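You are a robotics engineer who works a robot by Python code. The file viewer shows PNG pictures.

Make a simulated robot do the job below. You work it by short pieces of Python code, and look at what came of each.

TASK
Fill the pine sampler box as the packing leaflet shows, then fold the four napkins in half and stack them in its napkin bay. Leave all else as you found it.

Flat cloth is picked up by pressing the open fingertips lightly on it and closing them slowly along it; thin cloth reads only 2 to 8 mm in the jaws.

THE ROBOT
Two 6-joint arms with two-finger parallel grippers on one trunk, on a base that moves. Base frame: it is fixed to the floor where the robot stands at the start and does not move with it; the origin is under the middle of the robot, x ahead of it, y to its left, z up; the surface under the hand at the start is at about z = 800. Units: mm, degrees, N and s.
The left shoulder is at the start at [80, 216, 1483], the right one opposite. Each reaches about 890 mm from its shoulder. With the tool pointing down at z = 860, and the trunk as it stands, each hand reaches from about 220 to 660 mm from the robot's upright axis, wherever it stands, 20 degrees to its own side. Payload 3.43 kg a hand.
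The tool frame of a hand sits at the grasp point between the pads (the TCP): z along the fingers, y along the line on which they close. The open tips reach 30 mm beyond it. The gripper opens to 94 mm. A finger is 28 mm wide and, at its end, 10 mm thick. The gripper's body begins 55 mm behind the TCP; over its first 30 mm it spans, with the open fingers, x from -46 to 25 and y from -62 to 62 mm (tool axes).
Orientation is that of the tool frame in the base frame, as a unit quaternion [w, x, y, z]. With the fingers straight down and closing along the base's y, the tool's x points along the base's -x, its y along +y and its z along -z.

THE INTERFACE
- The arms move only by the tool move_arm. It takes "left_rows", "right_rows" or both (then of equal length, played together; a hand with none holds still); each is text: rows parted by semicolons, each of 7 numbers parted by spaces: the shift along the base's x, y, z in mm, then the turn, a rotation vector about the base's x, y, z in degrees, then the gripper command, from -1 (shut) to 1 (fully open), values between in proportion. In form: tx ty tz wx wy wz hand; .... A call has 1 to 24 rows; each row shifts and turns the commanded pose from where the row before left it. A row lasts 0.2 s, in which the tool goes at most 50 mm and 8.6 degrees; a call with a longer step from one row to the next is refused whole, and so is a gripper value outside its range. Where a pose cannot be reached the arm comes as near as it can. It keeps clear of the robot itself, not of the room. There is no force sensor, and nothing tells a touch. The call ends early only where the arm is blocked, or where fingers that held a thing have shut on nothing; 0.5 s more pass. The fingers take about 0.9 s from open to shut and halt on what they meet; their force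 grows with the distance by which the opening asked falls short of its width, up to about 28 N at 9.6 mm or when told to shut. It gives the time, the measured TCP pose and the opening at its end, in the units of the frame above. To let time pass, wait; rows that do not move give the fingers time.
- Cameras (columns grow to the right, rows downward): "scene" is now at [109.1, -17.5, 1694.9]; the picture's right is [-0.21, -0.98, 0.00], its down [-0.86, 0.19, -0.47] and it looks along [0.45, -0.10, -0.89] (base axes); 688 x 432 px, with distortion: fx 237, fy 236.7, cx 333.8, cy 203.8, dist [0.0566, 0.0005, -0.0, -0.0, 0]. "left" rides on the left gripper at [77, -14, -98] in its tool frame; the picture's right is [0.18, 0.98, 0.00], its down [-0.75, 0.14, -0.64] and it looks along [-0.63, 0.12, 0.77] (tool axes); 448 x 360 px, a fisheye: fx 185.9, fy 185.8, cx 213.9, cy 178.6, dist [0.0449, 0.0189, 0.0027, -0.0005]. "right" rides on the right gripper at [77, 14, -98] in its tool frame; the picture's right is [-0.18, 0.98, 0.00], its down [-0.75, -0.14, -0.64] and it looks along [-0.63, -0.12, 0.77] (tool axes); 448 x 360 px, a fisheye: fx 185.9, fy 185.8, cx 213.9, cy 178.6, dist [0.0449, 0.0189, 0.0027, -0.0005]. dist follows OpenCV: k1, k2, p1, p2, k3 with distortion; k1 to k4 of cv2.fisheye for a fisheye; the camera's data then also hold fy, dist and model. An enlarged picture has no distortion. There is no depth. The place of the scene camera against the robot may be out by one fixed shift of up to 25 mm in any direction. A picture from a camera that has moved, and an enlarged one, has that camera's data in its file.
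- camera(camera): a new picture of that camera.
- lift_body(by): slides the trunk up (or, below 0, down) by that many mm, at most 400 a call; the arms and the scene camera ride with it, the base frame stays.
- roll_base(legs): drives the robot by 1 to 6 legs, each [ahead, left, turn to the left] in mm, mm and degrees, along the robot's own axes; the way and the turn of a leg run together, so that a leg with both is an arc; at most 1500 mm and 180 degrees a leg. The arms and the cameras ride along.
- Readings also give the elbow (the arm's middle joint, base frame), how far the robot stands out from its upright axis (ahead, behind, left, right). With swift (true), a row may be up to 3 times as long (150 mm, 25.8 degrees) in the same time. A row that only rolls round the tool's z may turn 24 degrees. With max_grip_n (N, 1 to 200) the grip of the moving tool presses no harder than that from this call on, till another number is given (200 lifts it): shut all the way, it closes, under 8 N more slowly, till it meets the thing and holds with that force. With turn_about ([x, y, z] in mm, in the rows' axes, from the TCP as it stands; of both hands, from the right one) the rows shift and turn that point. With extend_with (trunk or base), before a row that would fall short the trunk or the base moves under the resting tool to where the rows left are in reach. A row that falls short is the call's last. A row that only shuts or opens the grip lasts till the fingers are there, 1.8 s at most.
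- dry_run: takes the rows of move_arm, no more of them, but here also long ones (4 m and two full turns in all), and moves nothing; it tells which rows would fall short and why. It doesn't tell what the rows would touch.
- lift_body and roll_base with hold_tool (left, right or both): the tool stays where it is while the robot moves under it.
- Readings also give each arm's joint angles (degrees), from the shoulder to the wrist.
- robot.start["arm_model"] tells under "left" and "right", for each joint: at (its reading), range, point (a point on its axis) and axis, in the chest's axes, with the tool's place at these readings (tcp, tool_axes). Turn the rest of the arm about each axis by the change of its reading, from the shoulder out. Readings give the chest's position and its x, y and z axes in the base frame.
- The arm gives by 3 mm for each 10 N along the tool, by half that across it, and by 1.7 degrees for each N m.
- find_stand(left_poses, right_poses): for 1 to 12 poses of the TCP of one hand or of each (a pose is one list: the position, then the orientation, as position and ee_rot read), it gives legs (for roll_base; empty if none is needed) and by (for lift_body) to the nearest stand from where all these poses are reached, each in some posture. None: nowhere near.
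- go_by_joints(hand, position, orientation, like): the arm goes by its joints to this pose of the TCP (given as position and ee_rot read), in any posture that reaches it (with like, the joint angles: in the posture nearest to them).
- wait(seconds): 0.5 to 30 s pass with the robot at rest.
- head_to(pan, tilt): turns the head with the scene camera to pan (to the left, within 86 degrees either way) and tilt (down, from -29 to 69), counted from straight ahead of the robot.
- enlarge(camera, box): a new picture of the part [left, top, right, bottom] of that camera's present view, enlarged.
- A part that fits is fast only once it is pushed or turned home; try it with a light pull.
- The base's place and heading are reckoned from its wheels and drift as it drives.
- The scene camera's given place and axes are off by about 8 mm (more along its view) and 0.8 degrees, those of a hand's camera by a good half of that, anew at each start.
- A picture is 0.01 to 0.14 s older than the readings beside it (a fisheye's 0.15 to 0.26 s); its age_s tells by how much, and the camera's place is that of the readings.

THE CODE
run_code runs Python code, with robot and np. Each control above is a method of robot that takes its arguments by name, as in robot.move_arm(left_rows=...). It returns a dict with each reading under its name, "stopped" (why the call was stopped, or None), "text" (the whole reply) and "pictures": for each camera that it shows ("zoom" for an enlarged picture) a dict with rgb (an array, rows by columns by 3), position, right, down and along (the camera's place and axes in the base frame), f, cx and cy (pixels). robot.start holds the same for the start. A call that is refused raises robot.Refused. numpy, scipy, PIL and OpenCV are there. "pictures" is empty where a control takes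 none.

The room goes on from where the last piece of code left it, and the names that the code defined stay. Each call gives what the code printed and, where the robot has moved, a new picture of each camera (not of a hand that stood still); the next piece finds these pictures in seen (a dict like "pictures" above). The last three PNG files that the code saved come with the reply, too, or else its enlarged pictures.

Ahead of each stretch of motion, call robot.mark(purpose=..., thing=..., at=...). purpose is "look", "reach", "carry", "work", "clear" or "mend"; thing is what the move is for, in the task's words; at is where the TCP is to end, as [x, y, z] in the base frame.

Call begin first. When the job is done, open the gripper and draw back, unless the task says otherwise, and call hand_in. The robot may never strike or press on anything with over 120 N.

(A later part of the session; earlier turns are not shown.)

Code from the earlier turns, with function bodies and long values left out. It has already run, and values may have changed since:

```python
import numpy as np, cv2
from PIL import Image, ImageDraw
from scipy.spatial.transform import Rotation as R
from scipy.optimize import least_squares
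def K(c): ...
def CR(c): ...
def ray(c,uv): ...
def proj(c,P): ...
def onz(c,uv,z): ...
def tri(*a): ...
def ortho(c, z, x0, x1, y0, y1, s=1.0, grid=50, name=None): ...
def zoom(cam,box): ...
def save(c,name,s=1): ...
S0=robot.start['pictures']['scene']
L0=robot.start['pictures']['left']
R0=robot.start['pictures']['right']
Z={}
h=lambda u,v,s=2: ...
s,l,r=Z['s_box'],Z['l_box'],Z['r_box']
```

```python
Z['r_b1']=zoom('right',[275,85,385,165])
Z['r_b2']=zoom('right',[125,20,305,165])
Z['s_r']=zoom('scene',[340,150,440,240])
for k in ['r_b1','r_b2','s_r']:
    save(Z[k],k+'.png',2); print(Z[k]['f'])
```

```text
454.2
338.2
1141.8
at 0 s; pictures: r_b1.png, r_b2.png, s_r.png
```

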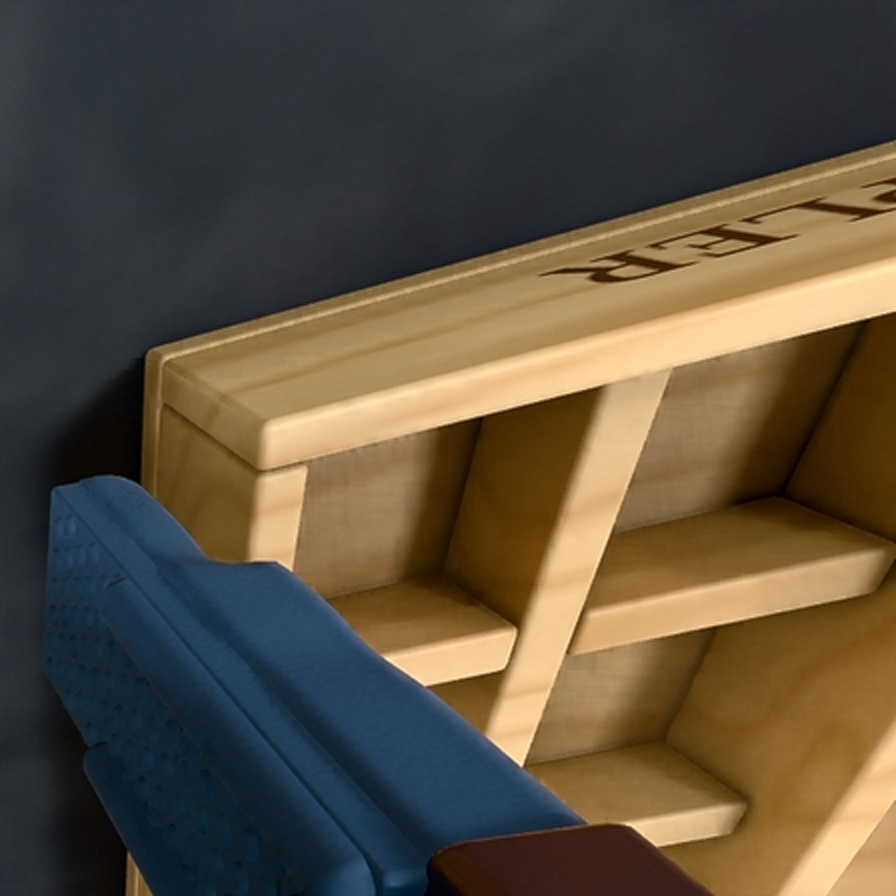

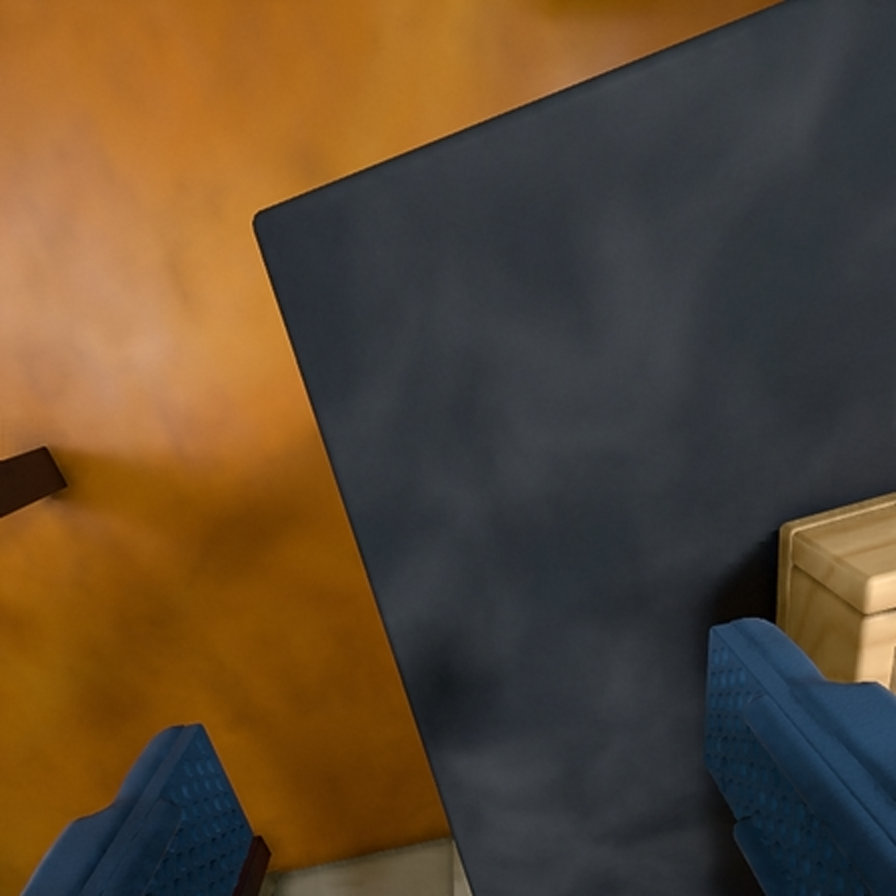

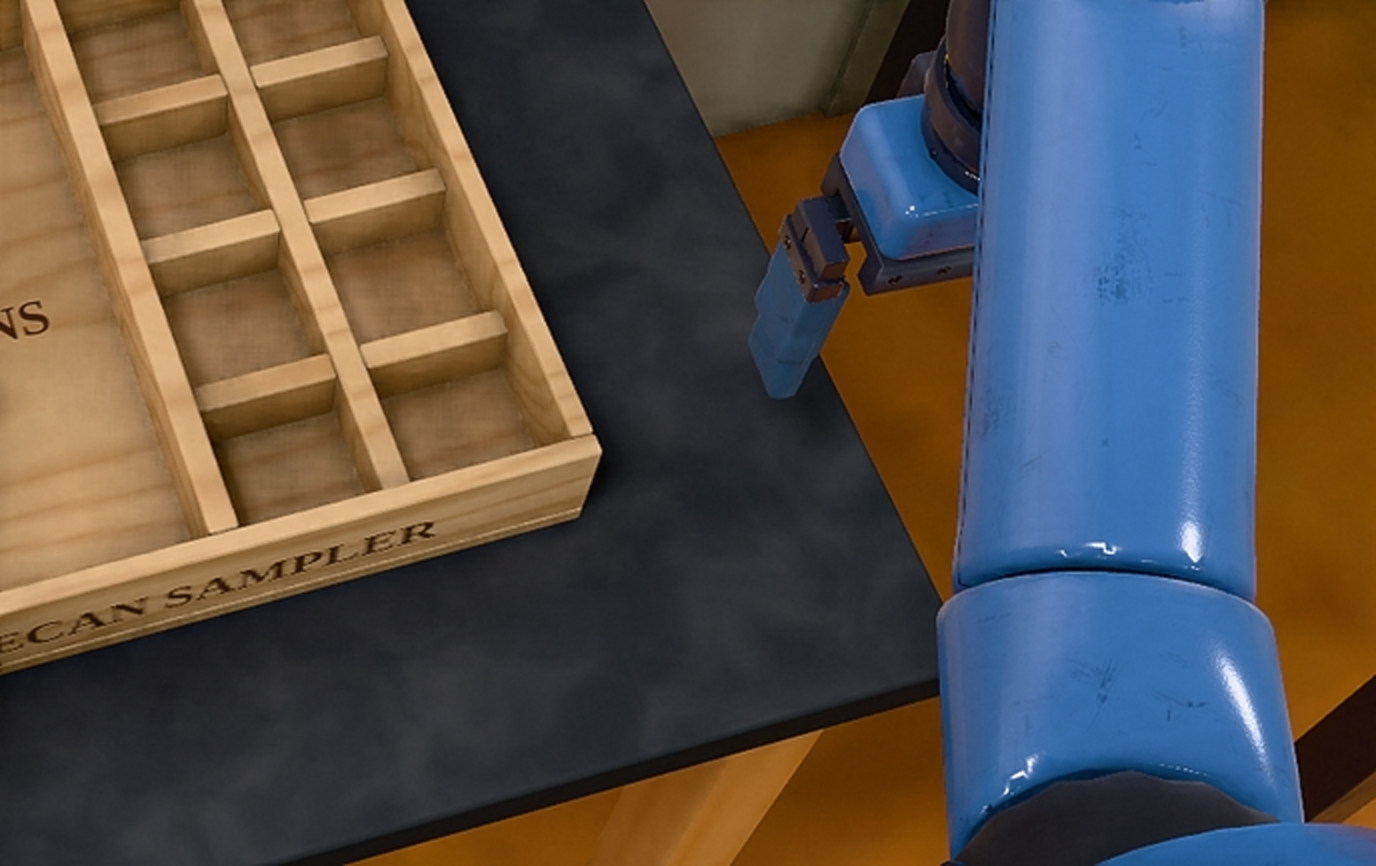

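```python
def Rq(q): return R.from_quat([q[1],q[2],q[3],q[0]]).as_matrix()
def toq(M): q=R.from_matrix(M).as_quat(); return [q[3],q[0],q[1],q[2]]
for k in Z: Z[k]['cam']={'s':'scene','l':'left','r':'right'}[k[0]]; Z[k]['stand']=0
S0=dict(S0,cam='scene',stand=0);L0=dict(L0,cam='left',stand=0);R0=dict(R0,cam='right',stand=0)
# parameters: name -> [value, prior mean, prior sigma]
PAR={}
def addp(n,v,sg=1e3,m=None): PAR[n]=[float(v),float(v if m is None else m),float(sg)]
for cam,sp,sr in [('scene',12,0.6),('left',3,0.35),('right',3,0.35)]:
    for i in range(3): addp(f'{cam}_p{i}',0,sp); addp(f'{cam}_r{i}',0,sr)
for n,v,sg in [('ox',503,1e3),('oy',-278,1e3),('yaw',3.8,1e3),('zt',800,8),('W',350,1e3),('t',10,1e3),('td',10,1e3),('H',68,1e3),('Hd',48,1e3),('Hf',8,5),('c',64,1e3),('ca',64,1e3),('wt',6,2),
               ('brx',430,1e3),('bry',45,1e3),('bra',0,1e3),('brw',56,1e3),('brh',100,1e3)]: addp(n,v,sg)
def cur(): return {k:v[0] for k,v in PAR.items()}
def Rz(a): return R.from_euler('z',a,degrees=True).as_matrix()
def fix(c,p=None):
    p=p or cur(); cam=c['cam']; M=CR(c)
    dp=np.array([p[f'{cam}_p{i}'] for i in range(3)]); dr=np.array([p[f'{cam}_r{i}'] for i in range(3)])
    pos=np.array(c['position'])+M.T@dp; M2=R.from_rotvec(np.radians(dr)).as_matrix()@M
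    st=c.get('stand',0)
    if st:
        Rs=Rz(p[f'st{st}_a']); cen=STC[st]; pos=Rs@(pos-cen)+cen+[p[f'st{st}_x'],p[f'st{st}_y'],0]; M2=M2@Rs.T
    return dict(c,position=pos,right=M2[0],down=M2[1],along=M2[2])
STC={}
def boxp(p,a,b,z): return np.array([p['ox'],p['oy'],p['zt']])+Rz(p['yaw'])@np.array([a,b,z])
def B(e):
    code=compile(e,'','eval')
    def f(p):
        d=dict(p); d['L']=2*p['t']+4*p['ca']+3*p['td']; d['m']=p['t']+2*p['c']+p['td']
        return boxp(p,*eval(code,{},d))
    return f
def cube(n,sx,sy,top): return lambda p: np.array([p[n+'x'],p[n+'y'],p['zt']+top*p[n+'h']])+Rz(p[n+'a'])@np.array([sx,sy,0])*p[n+'w']/2
def free(n,P0,ontable=None):
    if n+'x' not in PAR:
        addp(n+'x',P0[0]);addp(n+'y',P0[1])
        if ontable is None: addp(n+'z',P0[2])
    return lambda p: np.array([p[n+'x'],p[n+'y'],p[n+'z'] if ontable is None else p['zt']+ontable])
OBS=[]
def ob(c,uv,f,sg=1.0,s=2,lab=''): OBS.append((Z[c] if isinstance(c,str) else c,np.array(h(*uv,s)),f,sg,lab or f'{c if isinstance(c,str) else ""}{uv}'))
for c,l in {'s_box':[((1092,568),'0,0,H'),((1074,626),'0,0,0'),((873,66),'L,0,H'),((862,84),'L-t,t,H'),((600,146),'L-t,m,H'),((578,150),'L-t,m+t,H'),((772,632),'t,m,H'),((744,640),'t,m+t,H'),((742,136),'L-t,t+c,Hd'),((722,140),'L-t,t+c+td,Hd'),((897,200),'t+3*ca+3*td,t,Hd'),((904,216),'t+3*ca+2*td,t,Hd'),((947,318),'t+2*ca+2*td,t,Hd'),((953,335),'t+2*ca+td,t,Hd'),((1002,443),'t+ca+td,t,Hd'),((1008,462),'t+ca,t,Hd'),((364,764),'0,W,H'),((383,738),'t,W-t,H')],
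 'l_b1':[((39,208),'0,0,H'),((667,337),'t,m,H'),((713,344),'t,m+t,H'),((355,502),'t+ca,t,Hd'),((378,538),'t+ca+td,t,Hd'),((493,708),'t+2*ca+td,t,Hd'),((510,734),'t+2*ca+2*td,t,Hd'),((594,858),'t+3*ca+2*td,t,Hd'),((606,877),'t+3*ca+3*td,t,Hd'),((113,261),'t,t,H'),((428,480),'t+ca,t,Hf'),((648,508),'t+ca,t+c+td,Hf')],
 'l_b2':[((638,632),'0,W,H'),((644,606),'0,W,0'),((599,669),'t,W-t,H')],
 'l_b3':[((397,665),'L,W,H'),((378,650),'L-t,W-t,H'),((380,585),'L-t,W-t,Hf')],
 'r_b1':[((266,423),'0,0,H'),((147,350),'0,0,0'),((307,463),'t,t,H'),((517,628),'t+ca,t+c,Hd'),((505,668),'t+ca+td,t+c,Hd'),((569,655),'t+ca+td,t+c+td,Hd'),((440,576),'t+ca,t+c,Hf'),((782,496),'t+ca,m,Hf'),((748,800),'t+2*ca+td,m,Hd'),((730,833),'t+2*ca+2*td,m,Hd'),((665,742),'t+2*ca+td,m,Hf')],
 'r_box':[((807,511),'L,W,H'),((800,315),'t,m,H')]}.items():
    for uv,e in l: ob(c,uv,B(e))
for uv,a in [((498,96),(-1,-1,1)),((799,192),(-1,1,1)),((728,559),(1,1,1)),((481,495),(1,-1,1))]: ob('l_b2',uv,cube('br',*a))
for uv,a in [((1005,564),(1,1,1)),((1153,538),(1,-1,1)),((1172,676),(-1,-1,1)),((1021,704),(-1,1,1)),((1060,780),(-1,1,0)),((1198,753),(-1,-1,0))]: ob('s_mid',uv,cube('br',*a))
f=free('n1',[635,445],2); ob('l_it',(549,815),f); ob('s_mid',(153,462),f)
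f=free('n2',[670,465],2); ob('l_it',(500,854),f); ob('s_mid',(134,401),f)
def tool(hand,rd,fn):
    P=np.array(rd[hand+'_position']);M=Rq(rd[hand+'_ee_rot']); return lambda p:P+M@np.array(fn(p))
st=robot.start
ob('l_b3',(181,250),tool('left',st,lambda p:[p['wt'],-47,30]),2); ob('l_b3',(768,356),tool('left',st,lambda p:[p['wt'],47,30]),2)
ob('r_b2',(202,724),tool('right',st,lambda p:[p['wt'],-47,30]),2); ob('r_b2',(710,627),tool('right',st,lambda p:[p['wt'],47,30]),2)
ob('s_r',(781,396),tool('right',st,lambda p:[0,52,30]),3); ob('s_box',(386,529),tool('left',st,lambda p:[0,-52,30]),3)
EXTRA=[]
def solve(show=2.0,names=None):
    ks=list(PAR); x0=np.array([PAR[k][0] for k in ks]); m=np.array([PAR[k][1] for k in ks]); sg=np.array([PAR[k][2] for k in ks])
    def res(x):
        p=dict(zip(ks,x)); out=[]; cache={}
        for c,uv,f,s_,lab in OBS:
            if id(c) not in cache: cache[id(c)]=fix(c,p)
            out.append((proj(cache[id(c)],f(p))[0]-uv)/s_)
        for g in EXTRA: out.append(np.atleast_1d(g(p)))
        return np.concatenate(out+[(x-m)/sg])
    r=least_squares(res,x0,loss='soft_l1',f_scale=1.5,max_nfev=25)
    sd=np.sqrt(np.diag(np.linalg.inv(r.jac.T@r.jac)))
    for k,v in zip(ks,r.x): PAR[k][0]=v
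    e=res(r.x)[:2*len(OBS)].reshape(-1,2); print('rms',e.std())
    for o,ee in zip(OBS,e):
        if np.hypot(*ee)>show: print('  ',o[4],ee)
    print(', '.join(f'{k}={v:.2f}±{s_:.2f}' for k,v,s_ in zip(ks,r.x,sd) if names is None or any(k.startswith(n) for n in names)))
solve()
```

```text
rms 1.3514567390837693
   s_box(744, 640) [2.1 0.4]
   l_b1(713, 344) [-3.9 -1.1]
   l_b1(428, 480) [1.7 1.1]
   l_b1(648, 508) [2.  0.2]
   l_b3(380, 585) [2.7 0.4]
   r_b1(266, 423) [-2.8  0.4]
   r_b1(569, 655) [-3.7  1.4]
   r_b1(440, 576) [ 2.3 -0.7]
   r_box(807, 511) [-2.7 -0.6]
   l_it(549, 815) [-8.2 -0.6]
   l_it(500, 854) [3.4 0.6]
   l_b3(768, 356) [-3. -1.]
   r_b2(710, 627) [-2.1  0.4]
   s_r(781, 396) [-2.  -4.2]
   s_box(386, 529) [-0.7 -4. ]
scene_p0=-1.91±4.18, scene_r0=0.85±0.23, scene_p1=1.57±4.40, scene_r1=0.73±0.25, scene_p2=7.76±3.93, scene_r2=0.15±0.14, left_p0=2.81±1.13, left_r0=0.23±0.16, left_p1=-1.90±2.26, left_r1=-0.21±0.18, left_p2=8.77±2.90, left_r2=0.41±0.11, right_p0=-2.07±1.18, right_r0=-0.34±0.25, right_p1=4.36±2.32, right_r1=0.32±0.23, right_p2=13.61±2.87, right_r2=-0.25±0.19, ox=514.37±3.16, oy=-281.44±1.00, yaw=4.36±0.15, zt=801.48±2.40, W=345.76±1.29, t=10.23±0.23, td=12.58±0.31, H=57.62±1.15, Hd=39.53±1.15, Hf=10.65±1.21, c=65.44±0.36, ca=65.38±0.42, wt=13.24±2.94, brx=436.20±3.20, bry=54.15±0.88, bra=-0.69±0.27, brw=56.89±0.46, brh=93.93±1.78, n1x=633.26±3.79, n1y=454.51±3.40, n2x=666.46±3.87, n2y=462.57±3.53
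at 0 s; pictures: none, as the robot has not moved
```

```python
for hand,c,uvs in [('left','l_b3',[(181,250),(768,356),(189,398),(708,476)]),('right','r_b2',[(202,724),(710,627),(255,838),(705,760)])]:
    P=np.array(st[hand+'_position']);M=Rq(st[hand+'_ee_rot'])
    o=M.T@(Z[c]['position']-P); print(hand,o)
    for uv,y in zip(uvs,[-47,47,-47,47]):
        d=M.T@ray(Z[c],h(*uv))[0]; print(o+d*(y-o[1])/d[1], o+d*(30-o[2])/d[2])
im=[]
for c in [L0,R0]:
    im.append(cv2.resize(c['rgb'][90:270,40:400],None,fx=3.5,fy=3.5,interpolation=cv2.INTER_CUBIC))
Image.fromarray(np.vstack(im)).save('a.png')
```

```text
left [ 76.7 -15.  -97.7]
[ 25.2 -47.    6.8] [ 13.7 -54.1  30. ]
[15.  47.  25.3] [12.6 49.3 30. ]
[  1.1 -47.    6.6] [-15.8 -54.2  30. ]
[-13.5  47.   26.7] [-15.9  48.7  30. ]
right [ 76.7  14.4 -97.9]
[ 20.  -47.   29.2] [ 19.6 -47.4  30. ]
[32.6 47.   3. ] [20.8 55.7 30. ]
[-10.5 -47.   29.4] [-10.9 -47.3  30. ]
[10.4 47.   1.1] [-8.9 56.5 30. ]
at 0 s; pictures: a.png
```

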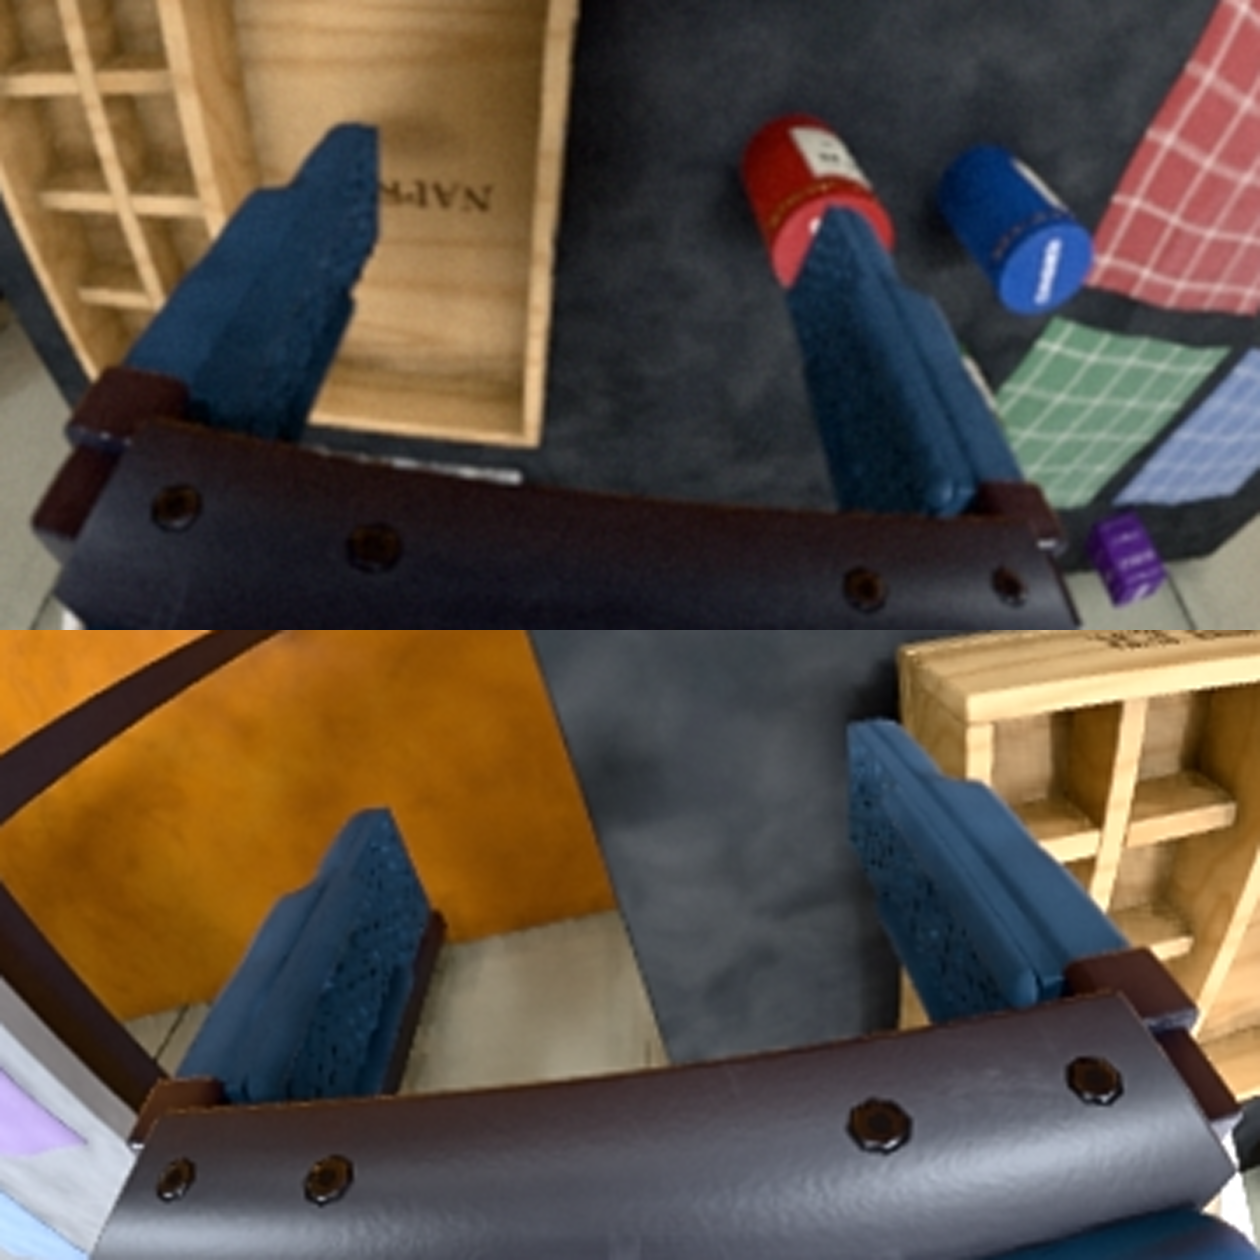

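```python
OBS=[o for o in OBS if not o[4].startswith(('l_it(549','s_mid(153','l_b3(181','l_b3(768','r_b2(202','r_b2(710','s_r(781','s_box(386'))]
for k in ['n1x','n1y']: PAR.pop(k)
addp('wt',14,0.7);addp('tipy',47.5,2);addp('tipz',29,2.5);addp('tm',12,3)
for cam in ['left','right']: PAR[cam+'_p2'][2]=4.5
for hand,c,uvs in [('left','l_b3',[(181,250),(768,356),(189,398),(708,476)]),('right','r_b2',[(202,724),(710,627),(255,838),(705,760)])]:
    for uv,(sx,sy) in zip(uvs,[(1,-1),(1,1),(-1,-1),(-1,1)]):
        ob(c,uv,tool(hand,st,lambda p,sx=sx,sy=sy:[sx*p['wt'],sy*p['tipy'],p['tipz']]),2 if sx>0 else 4)
ob('s_r',(781,398),tool('right',st,lambda p:[p['wt'],p['tipy']+5,p['tipz']]),3); ob('s_box',(386,531),tool('left',st,lambda p:[p['wt'],-p['tipy']-5,p['tipz']]),3)
OBS=[o for o in OBS if not o[4].startswith(('l_b1(713','s_box(744','s_box(578'))]
ob('l_b1',(713,344),B('t,m+tm,H'));ob('s_box',(744,640),B('t,m+tm,H'));ob('s_box',(578,150),B('L-t,m+tm,H'))
solve()
Z['s_pu']=dict(zoom('scene',[62,128,142,182]),cam='scene',stand=0); save(Z['s_pu'],'a.png',2)
Z['l_far']=dict(zoom('left',[300,170,400,270]),cam='left',stand=0); save(Z['l_far'],'b.png',2)
Z['r_far']=dict(zoom('right',[385,205,440,265]),cam='right',stand=0); save(Z['r_far'],'c.png',2)
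```

```text
rms 0.7689481193231837
   l_b3(380, 585) [2.5 0.2]
   r_b1(266, 423) [-2.5  0.6]
   r_b1(569, 655) [-3.9  1.1]
   r_b1(440, 576) [ 2.3 -0.8]
scene_p0=-1.55±3.97, scene_r0=0.46±0.21, scene_p1=8.17±3.59, scene_r1=0.72±0.24, scene_p2=8.28±2.93, scene_r2=0.15±0.13, left_p0=1.69±0.58, left_r0=0.18±0.15, left_p1=-0.78±1.42, left_r1=-0.41±0.15, left_p2=4.96±2.69, left_r2=0.34±0.10, right_p0=-1.62±0.71, right_r0=-0.35±0.24, right_p1=5.28±1.55, right_r1=0.61±0.20, right_p2=9.90±2.83, right_r2=-0.21±0.17, ox=513.10±1.50, oy=-281.38±0.68, yaw=4.40±0.12, zt=803.91±3.10, W=345.14±0.91, t=9.99±0.22, td=12.53±0.30, H=57.84±1.06, Hd=39.55±1.05, Hf=10.76±1.12, c=64.94±0.32, ca=65.51±0.37, wt=14.06±0.45, brx=434.42±1.46, bry=53.38±0.57, bra=-0.60±0.26, brw=57.11±0.42, brh=93.62±1.63, n2x=664.90±2.49, n2y=460.90±2.82, tipy=48.93±0.94, tipz=27.78±2.18, tm=12.98±0.61
at 0 s; pictures: a.png, b.png, c.png
```

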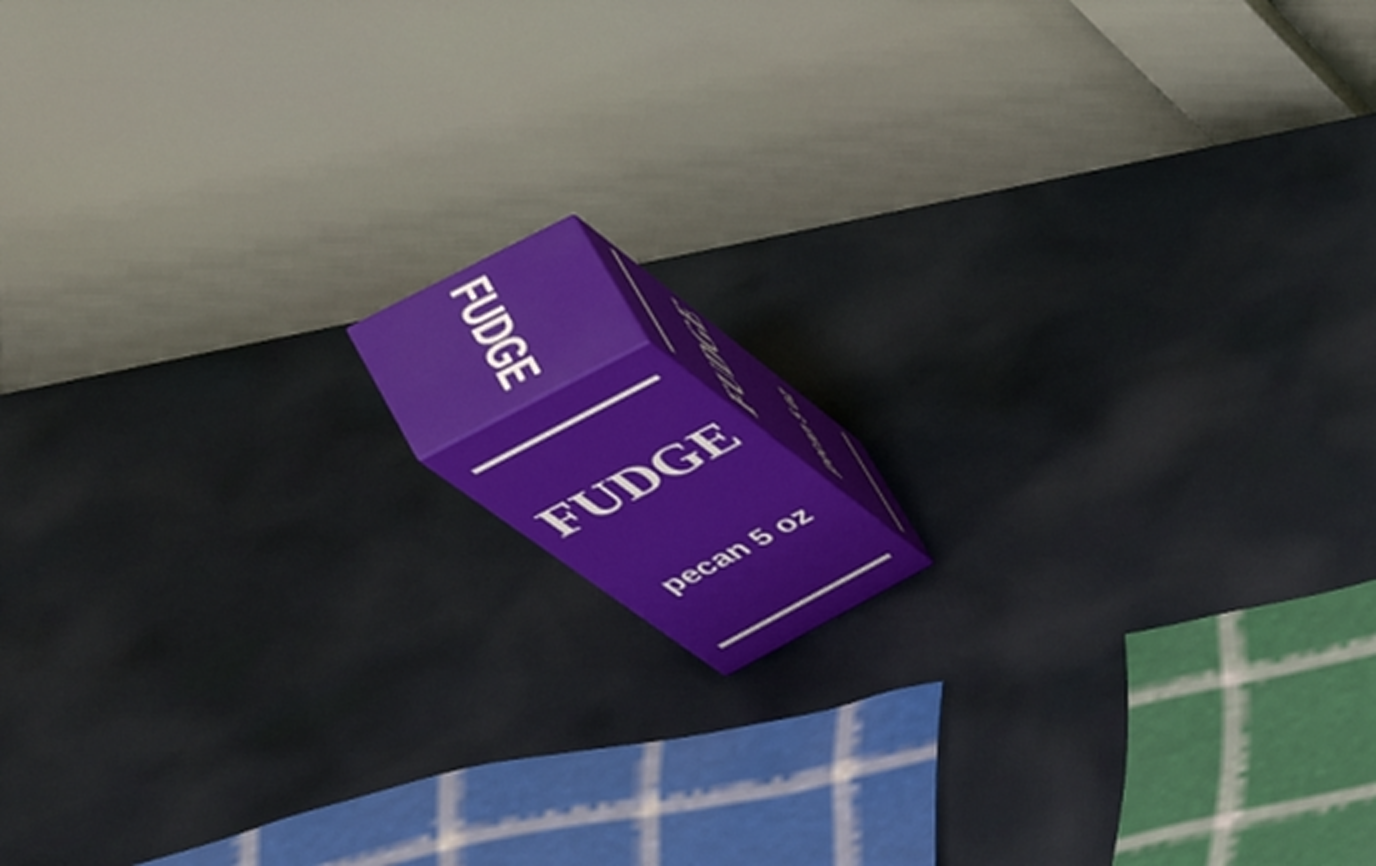

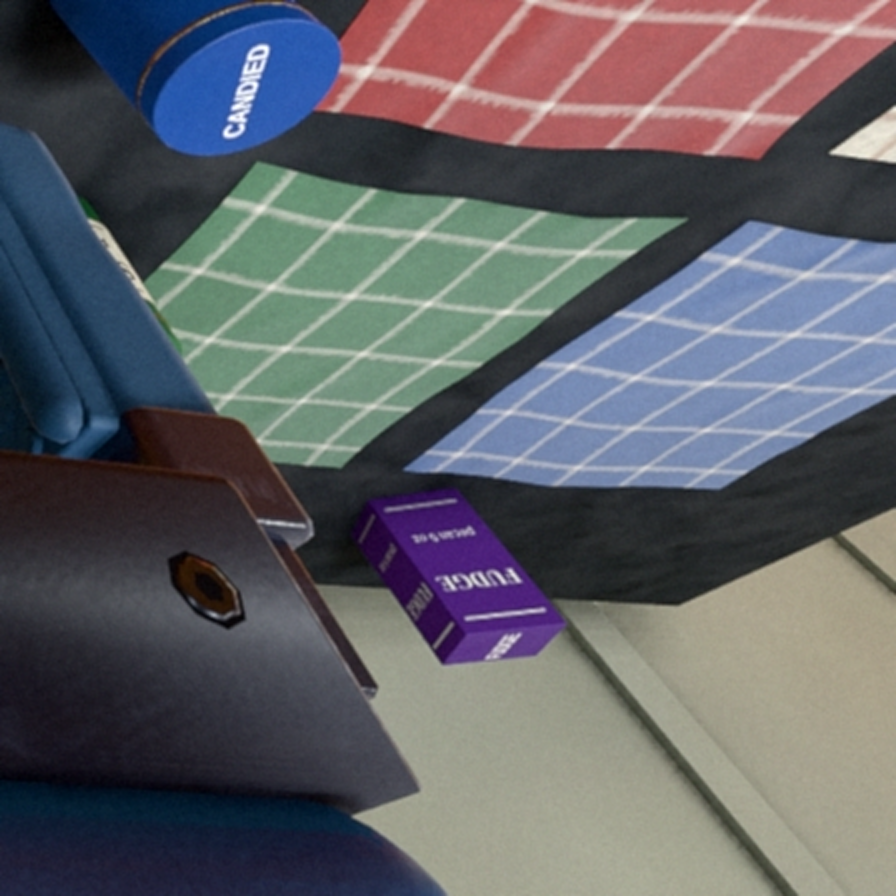

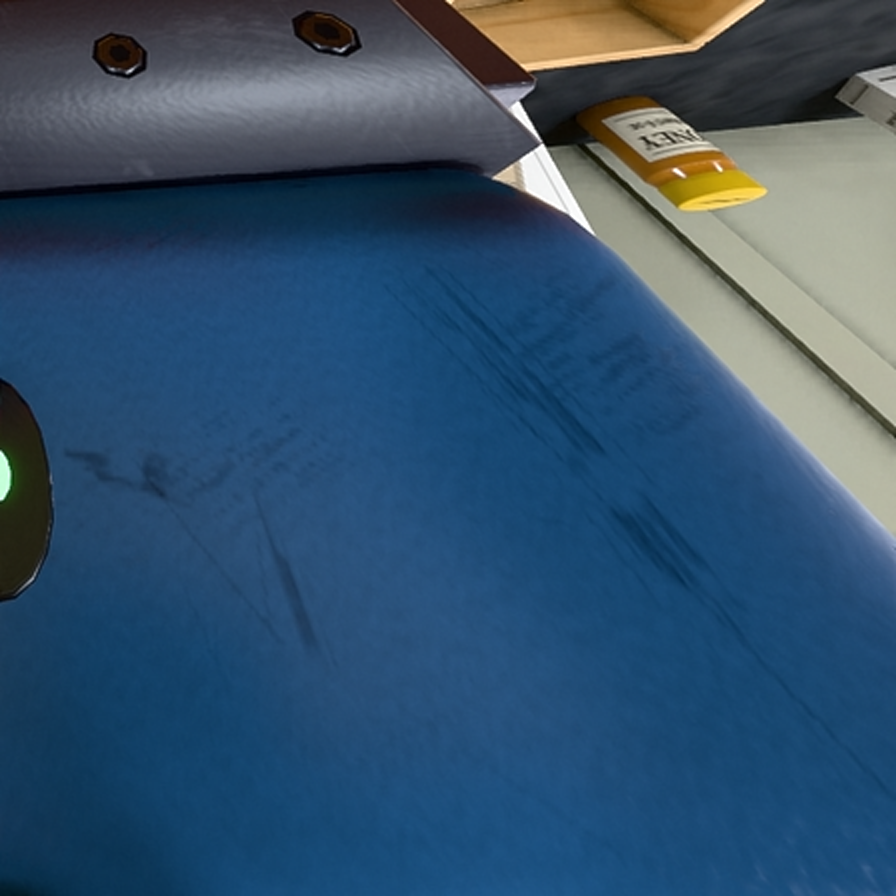

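```python
for n,x,y,a in [('pu',1000,830,-15),('wh',1000,390,20)]:
    addp(n+'x',x);addp(n+'y',y);addp(n+'a',a);addp(n+'w',57);addp(n+'h',95)
for uv,a in [((574,212),(1,-1,1)),((347,326),(1,1,1)),((418,459),(-1,1,1)),((650,341),(-1,-1,1)),((725,676),(-1,1,0)),((933,562),(-1,-1,0))]: ob('s_pu',uv,cube('pu',*a))
for uv,a in [((443,665),(1,-1,1)),((536,656),(1,1,1)),((568,623),(-1,1,1)),((466,630),(-1,-1,1)),((455,488),(-1,1,0)),((369,500),(-1,-1,0)),((351,532),(1,-1,0))]: ob('l_far',uv,cube('pu',*a))
for uv,a in [((288,255),(1,-1,1)),((106,351),(1,1,1)),((197,462),(-1,1,1)),((380,364),(-1,-1,1)),((365,682),(-1,1,0)),((533,586),(-1,-1,0))]: ob('s_far',uv,cube('wh',*a))
ob('r_far',(835,95),cube('wh',1,-1,0),2);ob('r_far',(856,73),cube('wh',-1,-1,0),2)
f=free('n3',[940,710],2); ob('l_far',(340,467),f); ob('s_pu',(1125,633),f)
f=free('n4',[930,760],2); ob('l_far',(404,470),f); ob('s_pu',(943,682),f)
def rim(c,n,uvs,top=1,rk='r',s=2,sg=0.8):
    c=Z[c] if isinstance(c,str) else c; uv=[h(*u,s) for u in uvs]
    def g(p):
        cc=fix(c,p); P=onz(cc,uv,p['zt']+top*p[n+'h']); C=np.array([p[n+'x'],p[n+'y']])
        d=P[:,:2]-C; d=d/np.linalg.norm(d,axis=1)[:,None]; Q=np.c_[C+d*p[n+rk],P[:,2]]
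        T=np.c_[-d[:,1],d[:,0],0*d[:,0]]; q=proj(cc,Q); t=proj(cc,Q+T*0.1)-q; t/=np.linalg.norm(t,axis=1)[:,None]; e=np.array(uv)-q
        return (e[:,0]*t[:,1]-e[:,1]*t[:,0])/sg
    EXTRA.append(g)
for n,x,y in [('gr',735,375),('bl',580,330),('re',592,195),('ho',1000,170),('bu',448,170)]:
    addp(n+'x',x);addp(n+'y',y);addp(n+'h',92,15);addp(n+'r',28,5);addp(n+'rb',28,1.5)
rim('s_mid','gr',[(165,143),(185,103),(222,80),(255,75),(290,90),(308,122),(290,163),(250,188),(212,192),(178,175)])
rim('s_mid','gr',[(290,290),(320,294),(355,282),(382,256),(391,228)],0,'rb')
rim('s_mid','bl',[(274,436),(290,395),(325,367),(365,359),(405,375),(423,412),(408,455),(370,485),(330,492),(290,476)])
rim('s_mid','bl',[(400,573),(432,577),(468,563),(497,533)],0,'rb')
rim('l_far','bl',[(153,120),(170,70),(220,32),(280,18),(322,30),(341,62),(325,105),(280,140),(215,156),(170,147)])
rim('l_it','bl',[(342,718),(352,688),(385,662),(420,655)],0,'rb')
rim('l_b3','re',[(693,430),(705,385),(745,352),(790,341),(835,355),(857,395),(712,462)])
rim('l_b3','re',[(654,310),(665,275),(695,248),(730,238),(765,246)],0,'rb')
rim('l_it','bu',[(217,405),(228,345),(270,285),(335,252),(380,266),(403,325),(385,392),(335,452),(280,470),(235,452)])
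rim('l_it','bu',[(157,365),(170,315),(200,272),(168,410)],0,'rb')
rim('s_mid','bu',[(904,700),(893,745),(860,778),(830,786)],0,'rb')
rim('s_mid','bu',[(830,594),(852,625),(845,665)])
rim('s_far','ho',[(910,220),(930,178),(970,153),(1018,144),(1068,158),(1092,195),(1075,238),(1030,268),(980,276),(930,258)])
rim('s_far','ho',[(1022,459),(1045,472),(1072,477)],0,'rb')
rim('r_far','ho',[(679,205),(700,210),(740,206),(767,191),(745,185),(705,191)])
rim('r_far','ho',[(579,113),(600,101),(640,96)],0,'rb')
solve()
```

```text
rms 1.6306037457029958
   l_b1(39, 208) [-1.6  1.8]
   l_b3(397, 665) [-0.5 -2.3]
   l_b3(380, 585) [ 3.1 -1.3]
   r_b1(266, 423) [-1.7 -3.4]
   r_b1(307, 463) [ 1.6 -4.8]
   r_b1(517, 628) [ 0.8 -2.5]
   r_b1(569, 655) [-4.2  0.4]
   r_b1(440, 576) [ 1.7 -1.1]
   l_b3(768, 356) [ 5.  -4.8]
   l_b3(708, 476) [ 2.7 -1.7]
   r_b2(202, 724) [2.2 7.2]
   r_b2(710, 627) [-0.   6.7]
   r_b2(255, 838) [0.7 2.3]
   r_b2(705, 760) [0.1 2.4]
   s_r(781, 398) [-3.6 -2.9]
   s_far(380, 364) [-2.4 -0.8]
   s_far(365, 682) [6.1 4.4]
   s_far(533, 586) [4.6 5.3]
   r_far(835, 95) [-0.1  3.4]
   r_far(856, 73) [-0.5  2.9]
scene_p0=-6.54±3.55, scene_r0=0.73±0.16, scene_p1=6.57±2.79, scene_r1=0.26±0.23, scene_p2=8.91±4.05, scene_r2=-1.39±0.27, left_p0=1.65±1.04, left_r0=0.34±0.12, left_p1=-0.59±1.50, left_r1=0.62±0.21, left_p2=4.08±3.08, left_r2=-0.92±0.24, right_p0=-1.57±0.93, right_r0=-1.26±0.33, right_p1=2.43±2.13, right_r1=1.15±0.25, right_p2=3.79±3.36, right_r2=-0.89±0.30, ox=503.96±2.33, oy=-281.00±0.76, yaw=2.89±0.30, zt=806.84±3.34, W=343.13±1.49, t=9.78±0.25, td=12.61±0.32, H=57.64±1.13, Hd=39.04±1.12, Hf=10.62±1.12, c=64.90±0.39, ca=64.62±0.43, wt=14.21±0.58, brx=434.49±1.93, bry=53.98±1.07, bra=-2.24±0.38, brw=56.56±0.42, brh=93.88±1.43, n2x=676.49±3.50, n2y=454.48±3.64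, tipy=51.42±1.40, tipz=30.86±2.39, tm=12.31±0.60, pux=982.99±5.78, puy=804.99±6.95, pua=27.71±0.49, puw=57.40±0.55, puh=94.45±0.69, whx=1016.34±5.64, why=441.54±5.11, wha=27.43±0.68, whw=55.74±0.78, whh=99.00±2.90, n3x=930.54±5.25, n3y=709.09±6.12, n4x=925.72±5.43, n4y=756.22±6.44, grx=741.46±3.42, gry=369.66±3.30, grh=87.77±1.64, grr=29.68±0.35, grrb=28.40±1.03, blx=588.49±2.79, bly=325.47±2.55, blh=87.89±1.00, blr=29.35±0.25, blrb=29.01±0.60, rex=597.56±2.53, rey=197.32±2.01, reh=88.67±1.69, rer=28.94±0.34, rerb=28.07±0.87, hox=1003.60±8.23, hoy=215.05±4.98, hoh=83.82±1.59, hor=41.68±3.21, horb=35.80±3.31, bux=454.60±2.18, buy=168.59±1.63, buh=85.48±1.72, bur=26.50±0.27, burb=27.34±0.51
at 0 s; pictures: none, as the robot has not moved
```

```python
import time
def solve(show=2.0,names=None,it=40):
    ks=list(PAR); x=np.array([PAR[k][0] for k in ks]); m=np.array([PAR[k][1] for k in ks]); sg=np.array([PAR[k][2] for k in ks])
    def res(x):
        p=dict(zip(ks,x)); out=[]; _FC.clear(); _FC['p']=p
        for c,uv,f,s_,lab in OBS: out.append((proj(fix(c,p),f(p))[0]-uv)/s_)
        for g in EXTRA: out.append(np.atleast_1d(g(p)))
        return np.concatenate(out+[(x-m)/sg])
    cost=lambda r:np.sum(np.sqrt(1+(r/1.5)**2))
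    t0=time.time()
    for i in range(it):
        r=res(x); J=np.array([(res(x+1e-3*e)-r)/1e-3 for e in np.eye(len(x))]).T
        dx=np.zeros(len(x))
        for j in range(15):
            w=(1+((r+J@dx)/1.5)**2)**-0.25; Jw=J*w[:,None]; dx=-np.linalg.solve(Jw.T@Jw,Jw.T@(r*w))
        a=1
        while cost(res(x+a*dx))>cost(r) and a>1e-3: a/=2
        x=x+a*dx
        if np.abs(a*dx).max()<0.05 or time.time()-t0>40: break
    sd=np.sqrt(np.diag(np.linalg.inv(Jw.T@Jw)))
    for k,v in zip(ks,x): PAR[k][0]=v
    r=res(x); e=r[:2*len(OBS)].reshape(-1,2); print('it',i,'rms',e.std(),'extra',r[2*len(OBS):-len(ks)].std(),'t',time.time()-t0)
    for o,ee in zip(OBS,e):
        if np.hypot(*ee)>show: print('  ',o[4],ee)
    print(', '.join(f'{k}={v:.2f}±{s_:.2f}' for k,v,s_ in zip(ks,x,sd) if names is None or any(k.startswith(n) for n in names)))
    _FC.clear()
_FC={}
_fix0=fix
def fix(c,p=None):
    if p is not None and _FC.get('p') is p:
        if id(c) not in _FC: _FC[id(c)]=_fix0(c,p)
        return _FC[id(c)]
    return _fix0(c,p)
def CR(c):
    if '_M' in c and c['_k'] is c['right']: return c['_M']
    M=np.array([c['right'],c['down'],c['along']],float)
    u,s,vt=np.linalg.svd(M); c['_M']=u@vt; c['_k']=c['right']; return c['_M']
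PAR['hor'][0]=26;PAR['hoh'][0]=92;PAR['hoy'][0]=200;PAR['horb'][0]=28
solve()
```

```text
it 5 rms 0.7216395228209879 extra 0.9684501706445079 t 1.666175365447998
   l_b3(380, 585) [2.6 0.5]
   r_b1(266, 423) [-2.3  0.7]
   r_b1(569, 655) [-3.8  1.2]
   r_b1(440, 576) [ 2.3 -0.7]
scene_p0=-9.03±2.59, scene_r0=0.59±0.13, scene_p1=5.59±2.34, scene_r1=0.25±0.16, scene_p2=9.64±2.52, scene_r2=0.18±0.09, left_p0=2.29±0.48, left_r0=0.18±0.10, left_p1=-0.91±1.29, left_r1=-0.20±0.11, left_p2=5.36±2.28, left_r2=0.44±0.07, right_p0=-2.10±0.56, right_r0=-0.35±0.19, right_p1=5.27±1.36, right_r1=0.46±0.12, right_p2=10.14±2.41, right_r2=-0.33±0.13, ox=512.96±1.28, oy=-281.65±0.58, yaw=4.35±0.10, zt=805.10±2.63, W=344.89±0.78, t=10.00±0.19, td=12.49±0.27, H=57.69±0.86, Hd=39.62±0.84, Hf=10.92±0.88, c=64.92±0.28, ca=65.28±0.31, wt=14.03±0.43, brx=434.78±1.26, bry=53.20±0.51, bra=-0.66±0.24, brw=56.68±0.35, brh=94.07±1.21, n2x=663.63±2.08, n2y=456.31±2.11, tipy=48.80±0.82, tipz=27.77±2.01, tm=13.15±0.56, pux=955.01±3.21, puy=808.25±4.21, pua=29.54±0.35, puw=56.42±0.43, puh=94.05±0.51, whx=1007.29±3.06, why=455.52±2.54, wha=29.57±0.42, whw=56.54±0.48, whh=93.58±0.64, n3x=906.35±2.98, n3y=712.57±3.65, n4x=899.82±3.01, n4y=758.54±3.89, grx=731.15±2.26, gry=374.84±1.82, grh=87.54±1.50, grr=29.46±0.28, grrb=28.50±0.92, blx=580.48±1.67, bly=327.47±1.37, blh=87.83±0.81, blr=29.19±0.20, blrb=28.98±0.53, rex=594.52±1.74, rey=201.35±1.16, reh=87.30±1.57, rer=29.01±0.32, rerb=28.95±0.83, hox=1032.14±2.93, hoy=243.87±1.77, hoh=83.44±0.71, hor=26.83±0.22, horb=27.68±0.61, bux=451.80±1.35, buy=168.52±0.88, buh=84.75±1.49, bur=26.53±0.23, burb=27.86±0.44
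at 0 s; pictures: none, as the robot has not moved
```

```python
AM=robot.start['arm_model']
def fk(hand,q):
    m=AM[hand];Rm=np.eye(3);t=np.zeros(3);pts=[]
    for i in range(7):
        p=np.array(m['point'][i]);pts.append(Rm@p+t)
        if i==2: continue
        a=np.array(m['axis'][i]);a=a/np.linalg.norm(a);Ri=R.from_rotvec(a*np.radians(q[i]-m['at'][i])).as_matrix()
        t=t+Rm@(p-Ri@p);Rm=Rm@Ri
    return Rm@np.array(m['tcp'])+t,Rm@np.array(m['tool_axes']).T,pts
R_DOWN=np.diag([-1.,1,-1])
def ori(yaw,tilt=0,roll=0):  # tilt>0: fingers lean forward (along yaw)
    return Rz(yaw)@R.from_euler('y',-tilt,degrees=True).as_matrix()@R.from_euler('x',roll,degrees=True).as_matrix()@R_DOWN
def ik(hand,P,M,stand):
    bx,by,th,cz=stand; Rb=Rz(th); p=Rb.T@(np.array(P,float)-[bx,by,cz]); M=Rb.T@M
    sg=1 if hand=='left' else -1
    W=p-205*M[:,2]-[79.6,215.6*sg,0]; az=np.degrees(np.arctan2(W[1],W[0])); r=np.hypot(W[0],W[1]); d=np.hypot(r,W[2])
    a,b=364.4,319.6
    if d>a+b-0.5 or d<60: return None,d,None
    al=np.degrees(np.arccos((a*a+d*d-b*b)/(2*a*d))); be=180-np.degrees(np.arccos((a*a+b*b-d*d)/(2*a*b)))
    up=np.degrees(np.arctan2(r,-W[2]))-al; q2=up-5.86; q4=be+12.49
    F=Rz(az)@R.from_euler('y',-(q2+q4-90),degrees=True).as_matrix()
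    z=F.T@M[:,2]; q6=-np.degrees(np.arccos(np.clip(z[0],-1,1))); q5=np.degrees(np.arctan2(z[1],-z[2]))
    G=F@R.from_euler('x',q5,degrees=True).as_matrix(); y0=G[:,1]; q7=np.degrees(np.arctan2(np.cross(y0,M[:,1])@(-M[:,2]),y0@M[:,1]))
    E=np.array([79.6,215.6*sg,0])+Rz(az)@np.array([a*np.sin(np.radians(up)),0,-a*np.cos(np.radians(up))])
    return np.array([az*sg,q2,0,q4,-q5*sg,q6,q7]),d,Rb@E+[bx,by,cz]
print(ik('left',st['left_position'],R_DOWN,(0.4,0,0,1483.2)),ik('right',st['right_position'],R_DOWN,(0.4,0,0,1483.2)))
for hand in ['left','right']:
    q,_,_=ik(hand,[600,0,900],ori(20,30),(0,0,0,1300));P,M,_=fk(hand,q);print(q,P,np.abs(M-ori(20,30)).max())
p=cur();zt=p['zt']
Sf=fix(S0)
print('table back',onz(fix(Z['s_far']),[h(0,435),h(1375,153)],zt),onz(fix(Z['s_pu']),[h(0,395),h(1375,114)],zt))
print('table front',onz(fix(Z['r_b2']),[h(252,215),h(785,0),h(470,890)],zt),onz(fix(Z['l_it']),[h(210,8),h(890,141)],zt),onz(Sf,[(0,345),(100,315),(12,158)],zt))
print('leaflet',onz(fix(Z['s_box']),[h(243,114),h(760,0)],zt),onz(Sf,[(363.5,125)],zt))
print('chest line',onz(Sf,[(u,v) for u,v in [(250,339),(300,323),(360,310),(420,312),(500,325)]],800))
print('base',onz(Sf,[(285,325),(310,305),(345,297),(380,305)],250))
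print('other table',onz(Sf,[(438,77),(524,190),(688,139)],750))
c=fix(Z['l_b3']);P=np.array(st['left_position']);M=R_DOWN;o=M.T@(c['position']-P)
for uv in [(181,250),(130,242),(110,252),(55,322),(0,327),(768,356),(815,365),(868,455),(895,468)]:
    d=M.T@ray(c,h(*uv))[0];print(uv,o+d*(12-o[0])/d[0])
```

```text
(array([ -17. ,   20.2,    0. ,   93. ,   -0. , -113.2,   17. ]), np.float64(522.6856512283458), array([ 232.8,  168.9, 1155.7])) (array([ 22.1,  16.7,   0. ,  81.5,   0. , -98.2,  22.1]), np.float64(564.2449202252511), array([ 209.8, -268.2, 1146.8]))
[-30.6  24.9   0.   88.3 -22.8 -92.8  45.3] [ 600.     0.1 -399.7] 9.792943438249718e-05
[-23.1  20.    0.   95.8  -1.5 -85.9  -2.8] [ 600.1    0.  -399.7] 0.08894446644841297
table back [[1096.3  584.3  805.1]
 [1128.4  148.   805.1]] [[1062.6 1039.5  805.1]
 [1089.4  670.7  805.1]]
table front [[ 411.4 -422.1  805.1]
 [ 402.  -293.   805.1]
 [ 648.4 -406.5  805.1]] [[372.  126.2 805.1]
 [354.8 366.4 805.1]] [[ 301.7  960.3  805.1]
 [ 318.   716.1  805.1]
 [1051.5 1179.7  805.1]]
leaflet [[ 922.2   79.1  805.1]
 [ 943.9 -224.3  805.1]] [[ 952.3 -338.8  805.1]]
chest line [[ 137.2  260.7  800. ]
 [ 146.1   99.8  800. ]
 [ 141.5 -103.5  800. ]
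 [  95.6 -297.8  800. ]
 [  12.9 -531.7  800. ]]
base [[ 176.4  246.2  250. ]
 [ 242.7  101.1  250. ]
 [ 241.4  -97.5  250. ]
 [ 162.1 -276.9  250. ]]
other table [[ 1270.9  -883.3   750. ]
 [  469.2  -939.3   750. ]
 [  562.9 -1754.6   750. ]]
(181, 250) [ 12.  -50.2  31.8]
(130, 242) [ 12.  -58.1  31.4]
(110, 252) [ 12.  -59.6  26.9]
(55, 322) [ 12.  -59.1   4.5]
(0, 327) [ 12.  -64.6   1.2]
(768, 356) [12.  50.8 31.4]
(815, 365) [12.  59.6 31.2]
(868, 455) [12.  59.5  4.9]
(895, 468) [12.  63.   2.5]
at 0 s; pictures: none, as the robot has not moved
```

```python
_ik=ik
def ik(hand,P,M,stand):
    q,d,E=_ik(hand,P,M,stand)
    if q is not None and hand=='right': q[6]=-q[6]
    return q,d,E
q,_,_=ik('right',[600,0,900],ori(20,30),(0,0,0,1300));P,M,_=fk('right',q);print(np.abs(M-ori(20,30)).max())
def cell(row,col,p=None):  # row 0 = far, col 0 = right
    p=p or cur(); return boxp(p,p['t']+p['ca']/2+(3-row)*(p['ca']+p['td']),p['t']+p['c']/2+col*(p['c']+p['td']),p['Hf'])
def ok(hand,P,M,s,dmax=672):
    q,d,E=ik(hand,P,M,s)
    return q is not None and d<=dmax and abs(q[5])<=112 and q[3]<=142 and abs(q[0])<100 and q[1]>-60 and E[2]>960 and np.hypot(P[0]-s[0],P[1]-s[1])>250
items={'gr':((731,375),None,(0,0)),'re':((594.5,201),None,(0,1)),'ho':((1032,244),None,(1,0)),'bl':((580.5,327.5),None,(1,1)),'bu':((452,168.5),None,(2,0)),'wh':((1007,455.5),29.6,(2,1)),'or':((435,53),-0.7,(3,1))}
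for r_ in range(4): print(cell(r_,0),cell(r_,1))
def options(n,b):
    (x,y),yaw,rc=items[n]; C=cell(*rc); out={}
    for cz in range(1183,1504,40):
        s=(*b,cz); sh=np.array(b[:2])+(Rz(b[2])@[79.6,215.6,0])[:2]
        y1=np.degrees(np.arctan2(y-sh[1],x-sh[0])) if yaw is None else yaw
        y2=-40.6 if yaw is None else 4.35
        for t in range(0,50,5):
            if all(ok('left',[x,y,z],ori(y1,t),s) for z in (890,1000)) and all(ok('left',[C[0],C[1],z],ori(y2,t),s) for z in (900,1010)):
                out[cz]=t;break
    return out
for b in [(120,0,0),(170,0,0),(170,50,0),(170,0,-20),(150,50,-25),(170,100,-30),(120,100,-35),(170,150,-35)]:
    print(b)
    for n in items: print('   ',n,options(n,b))
```

```text
0.00025261239917862
[ 784.9 -218.4  816. ] [ 779.  -141.2  816. ]
[ 707.3 -224.3  816. ] [ 701.5 -147.1  816. ]
[ 629.8 -230.2  816. ] [ 623.9 -153.   816. ]
[ 552.3 -236.1  816. ] [ 546.4 -158.9  816. ]
(120, 0, 0)
    gr {1303: 30, 1343: 35}
    re {1343: 25, 1383: 25, 1423: 35}
    ho {}
    bl {1343: 25, 1383: 20, 1423: 10, 1463: 20, 1503: 30}
    bu {1423: 15, 1463: 20, 1503: 30}
    wh {}
    or {1383: 25, 1423: 15, 1463: 5, 1503: 0}
(170, 0, 0)
    gr {1343: 20, 1383: 25, 1423: 40}
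    re {1343: 25, 1383: 20, 1423: 15, 1463: 25}
    ho {}
    bl {1343: 25, 1383: 20, 1423: 15, 1463: 5, 1503: 15}
    bu {1463: 10, 1503: 15}
    wh {}
    or {1423: 15, 1463: 5, 1503: 0}
(170, 50, 0)
    gr {1343: 35, 1383: 45}
    re {1343: 25, 1383: 20, 1423: 25, 1463: 45}
    ho {}
    bl {1383: 20, 1423: 15, 1463: 15, 1503: 25}
    bu {1463: 20, 1503: 35}
    wh {}
    or {1383: 30, 1423: 20, 1463: 10, 1503: 0}
(170, 0, -20)
    gr {1343: 25, 1383: 15, 1423: 10, 1463: 15, 1503: 25}
    re {1423: 15, 1463: 5, 1503: 10}
    ho {1303: 25, 1343: 35, 1383: 45}
    bl {1383: 20, 1423: 15, 1463: 5, 1503: 0}
    bu {1463: 35, 1503: 0}
    wh {}
    or {1423: 45, 1463: 10, 1503: 0}
(150, 50, -25)
    gr {1343: 25, 1383: 15, 1423: 15, 1463: 25}
    re {1423: 15, 1463: 5, 1503: 15}
    ho {1263: 25, 1303: 30, 1343: 35, 1383: 45}
    bl {1423: 15, 1463: 5, 1503: 0}
    bu {1463: 0, 1503: 5}
    wh {1343: 45}
    or {1423: 35, 1463: 5, 1503: 0}
(170, 100, -30)
    gr {1343: 25, 1383: 20, 1423: 15, 1463: 25}
    re {1423: 10, 1463: 5, 1503: 15}
    ho {1263: 25, 1303: 15, 1343: 20, 1383: 30, 1423: 40}
    bl {1423: 10, 1463: 5, 1503: 0}
    bu {1463: 35, 1503: 5}
    wh {1303: 45, 1343: 35, 1383: 30}
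    or {1463: 5, 1503: 0}
(120, 100, -35)
    gr {1343: 25, 1383: 15, 1423: 20, 1463: 35}
    re {1423: 15, 1463: 10, 1503: 20}
    ho {1263: 25, 1303: 30, 1343: 35}
    bl {1423: 15, 1463: 5, 1503: 5}
    bu {1463: 0, 1503: 10}
    wh {1303: 40, 1343: 45}
    or {1383: 45, 1423: 20, 1463: 5, 1503: 0}
(170, 150, -35)
    gr {1343: 25, 1383: 20, 1423: 25, 1463: 35}
    re {1423: 10, 1463: 10, 1503: 20}
    ho {1263: 20, 1303: 15, 1343: 15, 1383: 25, 1423: 35}
    bl {1463: 5, 1503: 5}
    bu {1463: 35, 1503: 15}
    wh {1303: 45, 1343: 35, 1383: 25, 1423: 35}
    or {1463: 10, 1503: 0}
at 0 s; pictures: none, as the robot has not moved
```

```python
def pose(P,M): return [float(v) for v in list(P)+list(toq(M))]
for nm,ps in [('honey0',[pose([1032,244,890],ori(0,0))]),('honey25',[pose([1032,244,890],ori(0,25))]),
   ('honey+cell',[pose([1032,244,890],ori(0,25)),pose([707,-224,900],ori(-40,25))]),
   ('white+cell',[pose([1007,455,890],ori(29.6,25)),pose([624,-153,900],ori(4.4,25))]),
   ('purple',[pose([955,808,890],ori(29.6,15))]),
   ('green+cell',[pose([731,375,890],ori(10,0)),pose([785,-218,900],ori(-40,0))])]:
    r=robot.find_stand(left_poses=ps); print(nm,{k:v for k,v in r.items() if k not in('pictures',)})
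```

```text
honey0 {'stopped': None, 'text': 'legs: [[225.0, 0.0, 0.0], [0.0, 0.0, -30.0]]\nby: -300.0', 'legs': [[225.0, 0.0, 0.0], [0.0, 0.0, -30.0]], 'by': -300.0}
honey25 {'stopped': None, 'text': 'legs: [[225.0, 0.0, 0.0], [0.0, 0.0, -30.0]]\nby: -400.0', 'legs': [[225.0, 0.0, 0.0], [0.0, 0.0, -30.0]], 'by': -400.0}
honey+cell {'stopped': None, 'text': 'legs: [[225.0, 0.0, 0.0], [0.0, 0.0, -30.0]]\nby: -200.0', 'legs': [[225.0, 0.0, 0.0], [0.0, 0.0, -30.0]], 'by': -200.0}
white+cell {'stopped': None, 'text': 'legs: [[225.0, 75.0, 0.0], [0.0, 0.0, -15.0]]\nby: -200.0', 'legs': [[225.0, 75.0, 0.0], [0.0, 0.0, -15.0]], 'by': -200.0}
purple {'stopped': None, 'text': 'legs: [[150.0, 675.0, 0.0], [0.0, 0.0, -60.0]]\nby: -300.0', 'legs': [[150.0, 675.0, 0.0], [0.0, 0.0, -60.0]], 'by': -300.0}
green+cell {'stopped': None, 'text': 'legs: [[225.0, -75.0, 0.0], [0.0, 0.0, -30.0]]\nby: -100.0', 'legs': [[225.0, -75.0, 0.0], [0.0, 0.0, -30.0]], 'by': -100.0}
at 0 s; pictures: scene
```

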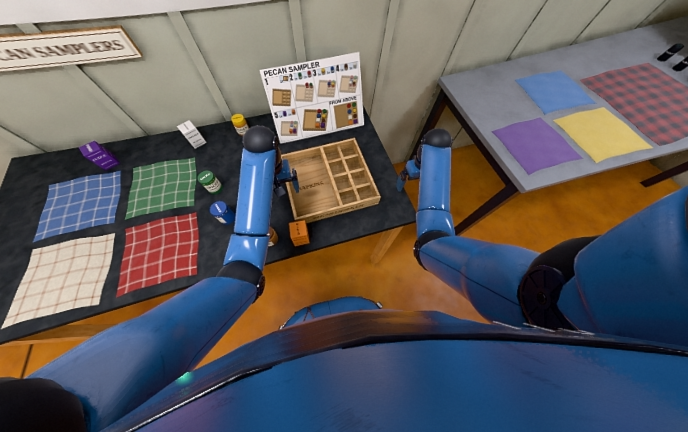

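```python
for x in [1060,1100,1150,1200]:
    r=robot.find_stand(left_poses=[pose([x,244,950],ori(0,0))]); print(x,r['text'].replace('\n',' '))
r=robot.find_stand(left_poses=[pose([950,216,950],ori(0,0))],right_poses=[pose([950,-216,950],ori(0,0))]); print(r['text'])
r=robot.find_stand(left_poses=[pose([1030,216,950],ori(0,0))],right_poses=[pose([1030,-216,950],ori(0,0))]); print(r['text'])
```

```text
1060 legs: None by: None
1100 legs: None by: None
1150 legs: None by: None
1200 legs: None by: None
legs: None
by: None
legs: None
by: None
at 0 s; pictures: scene
```

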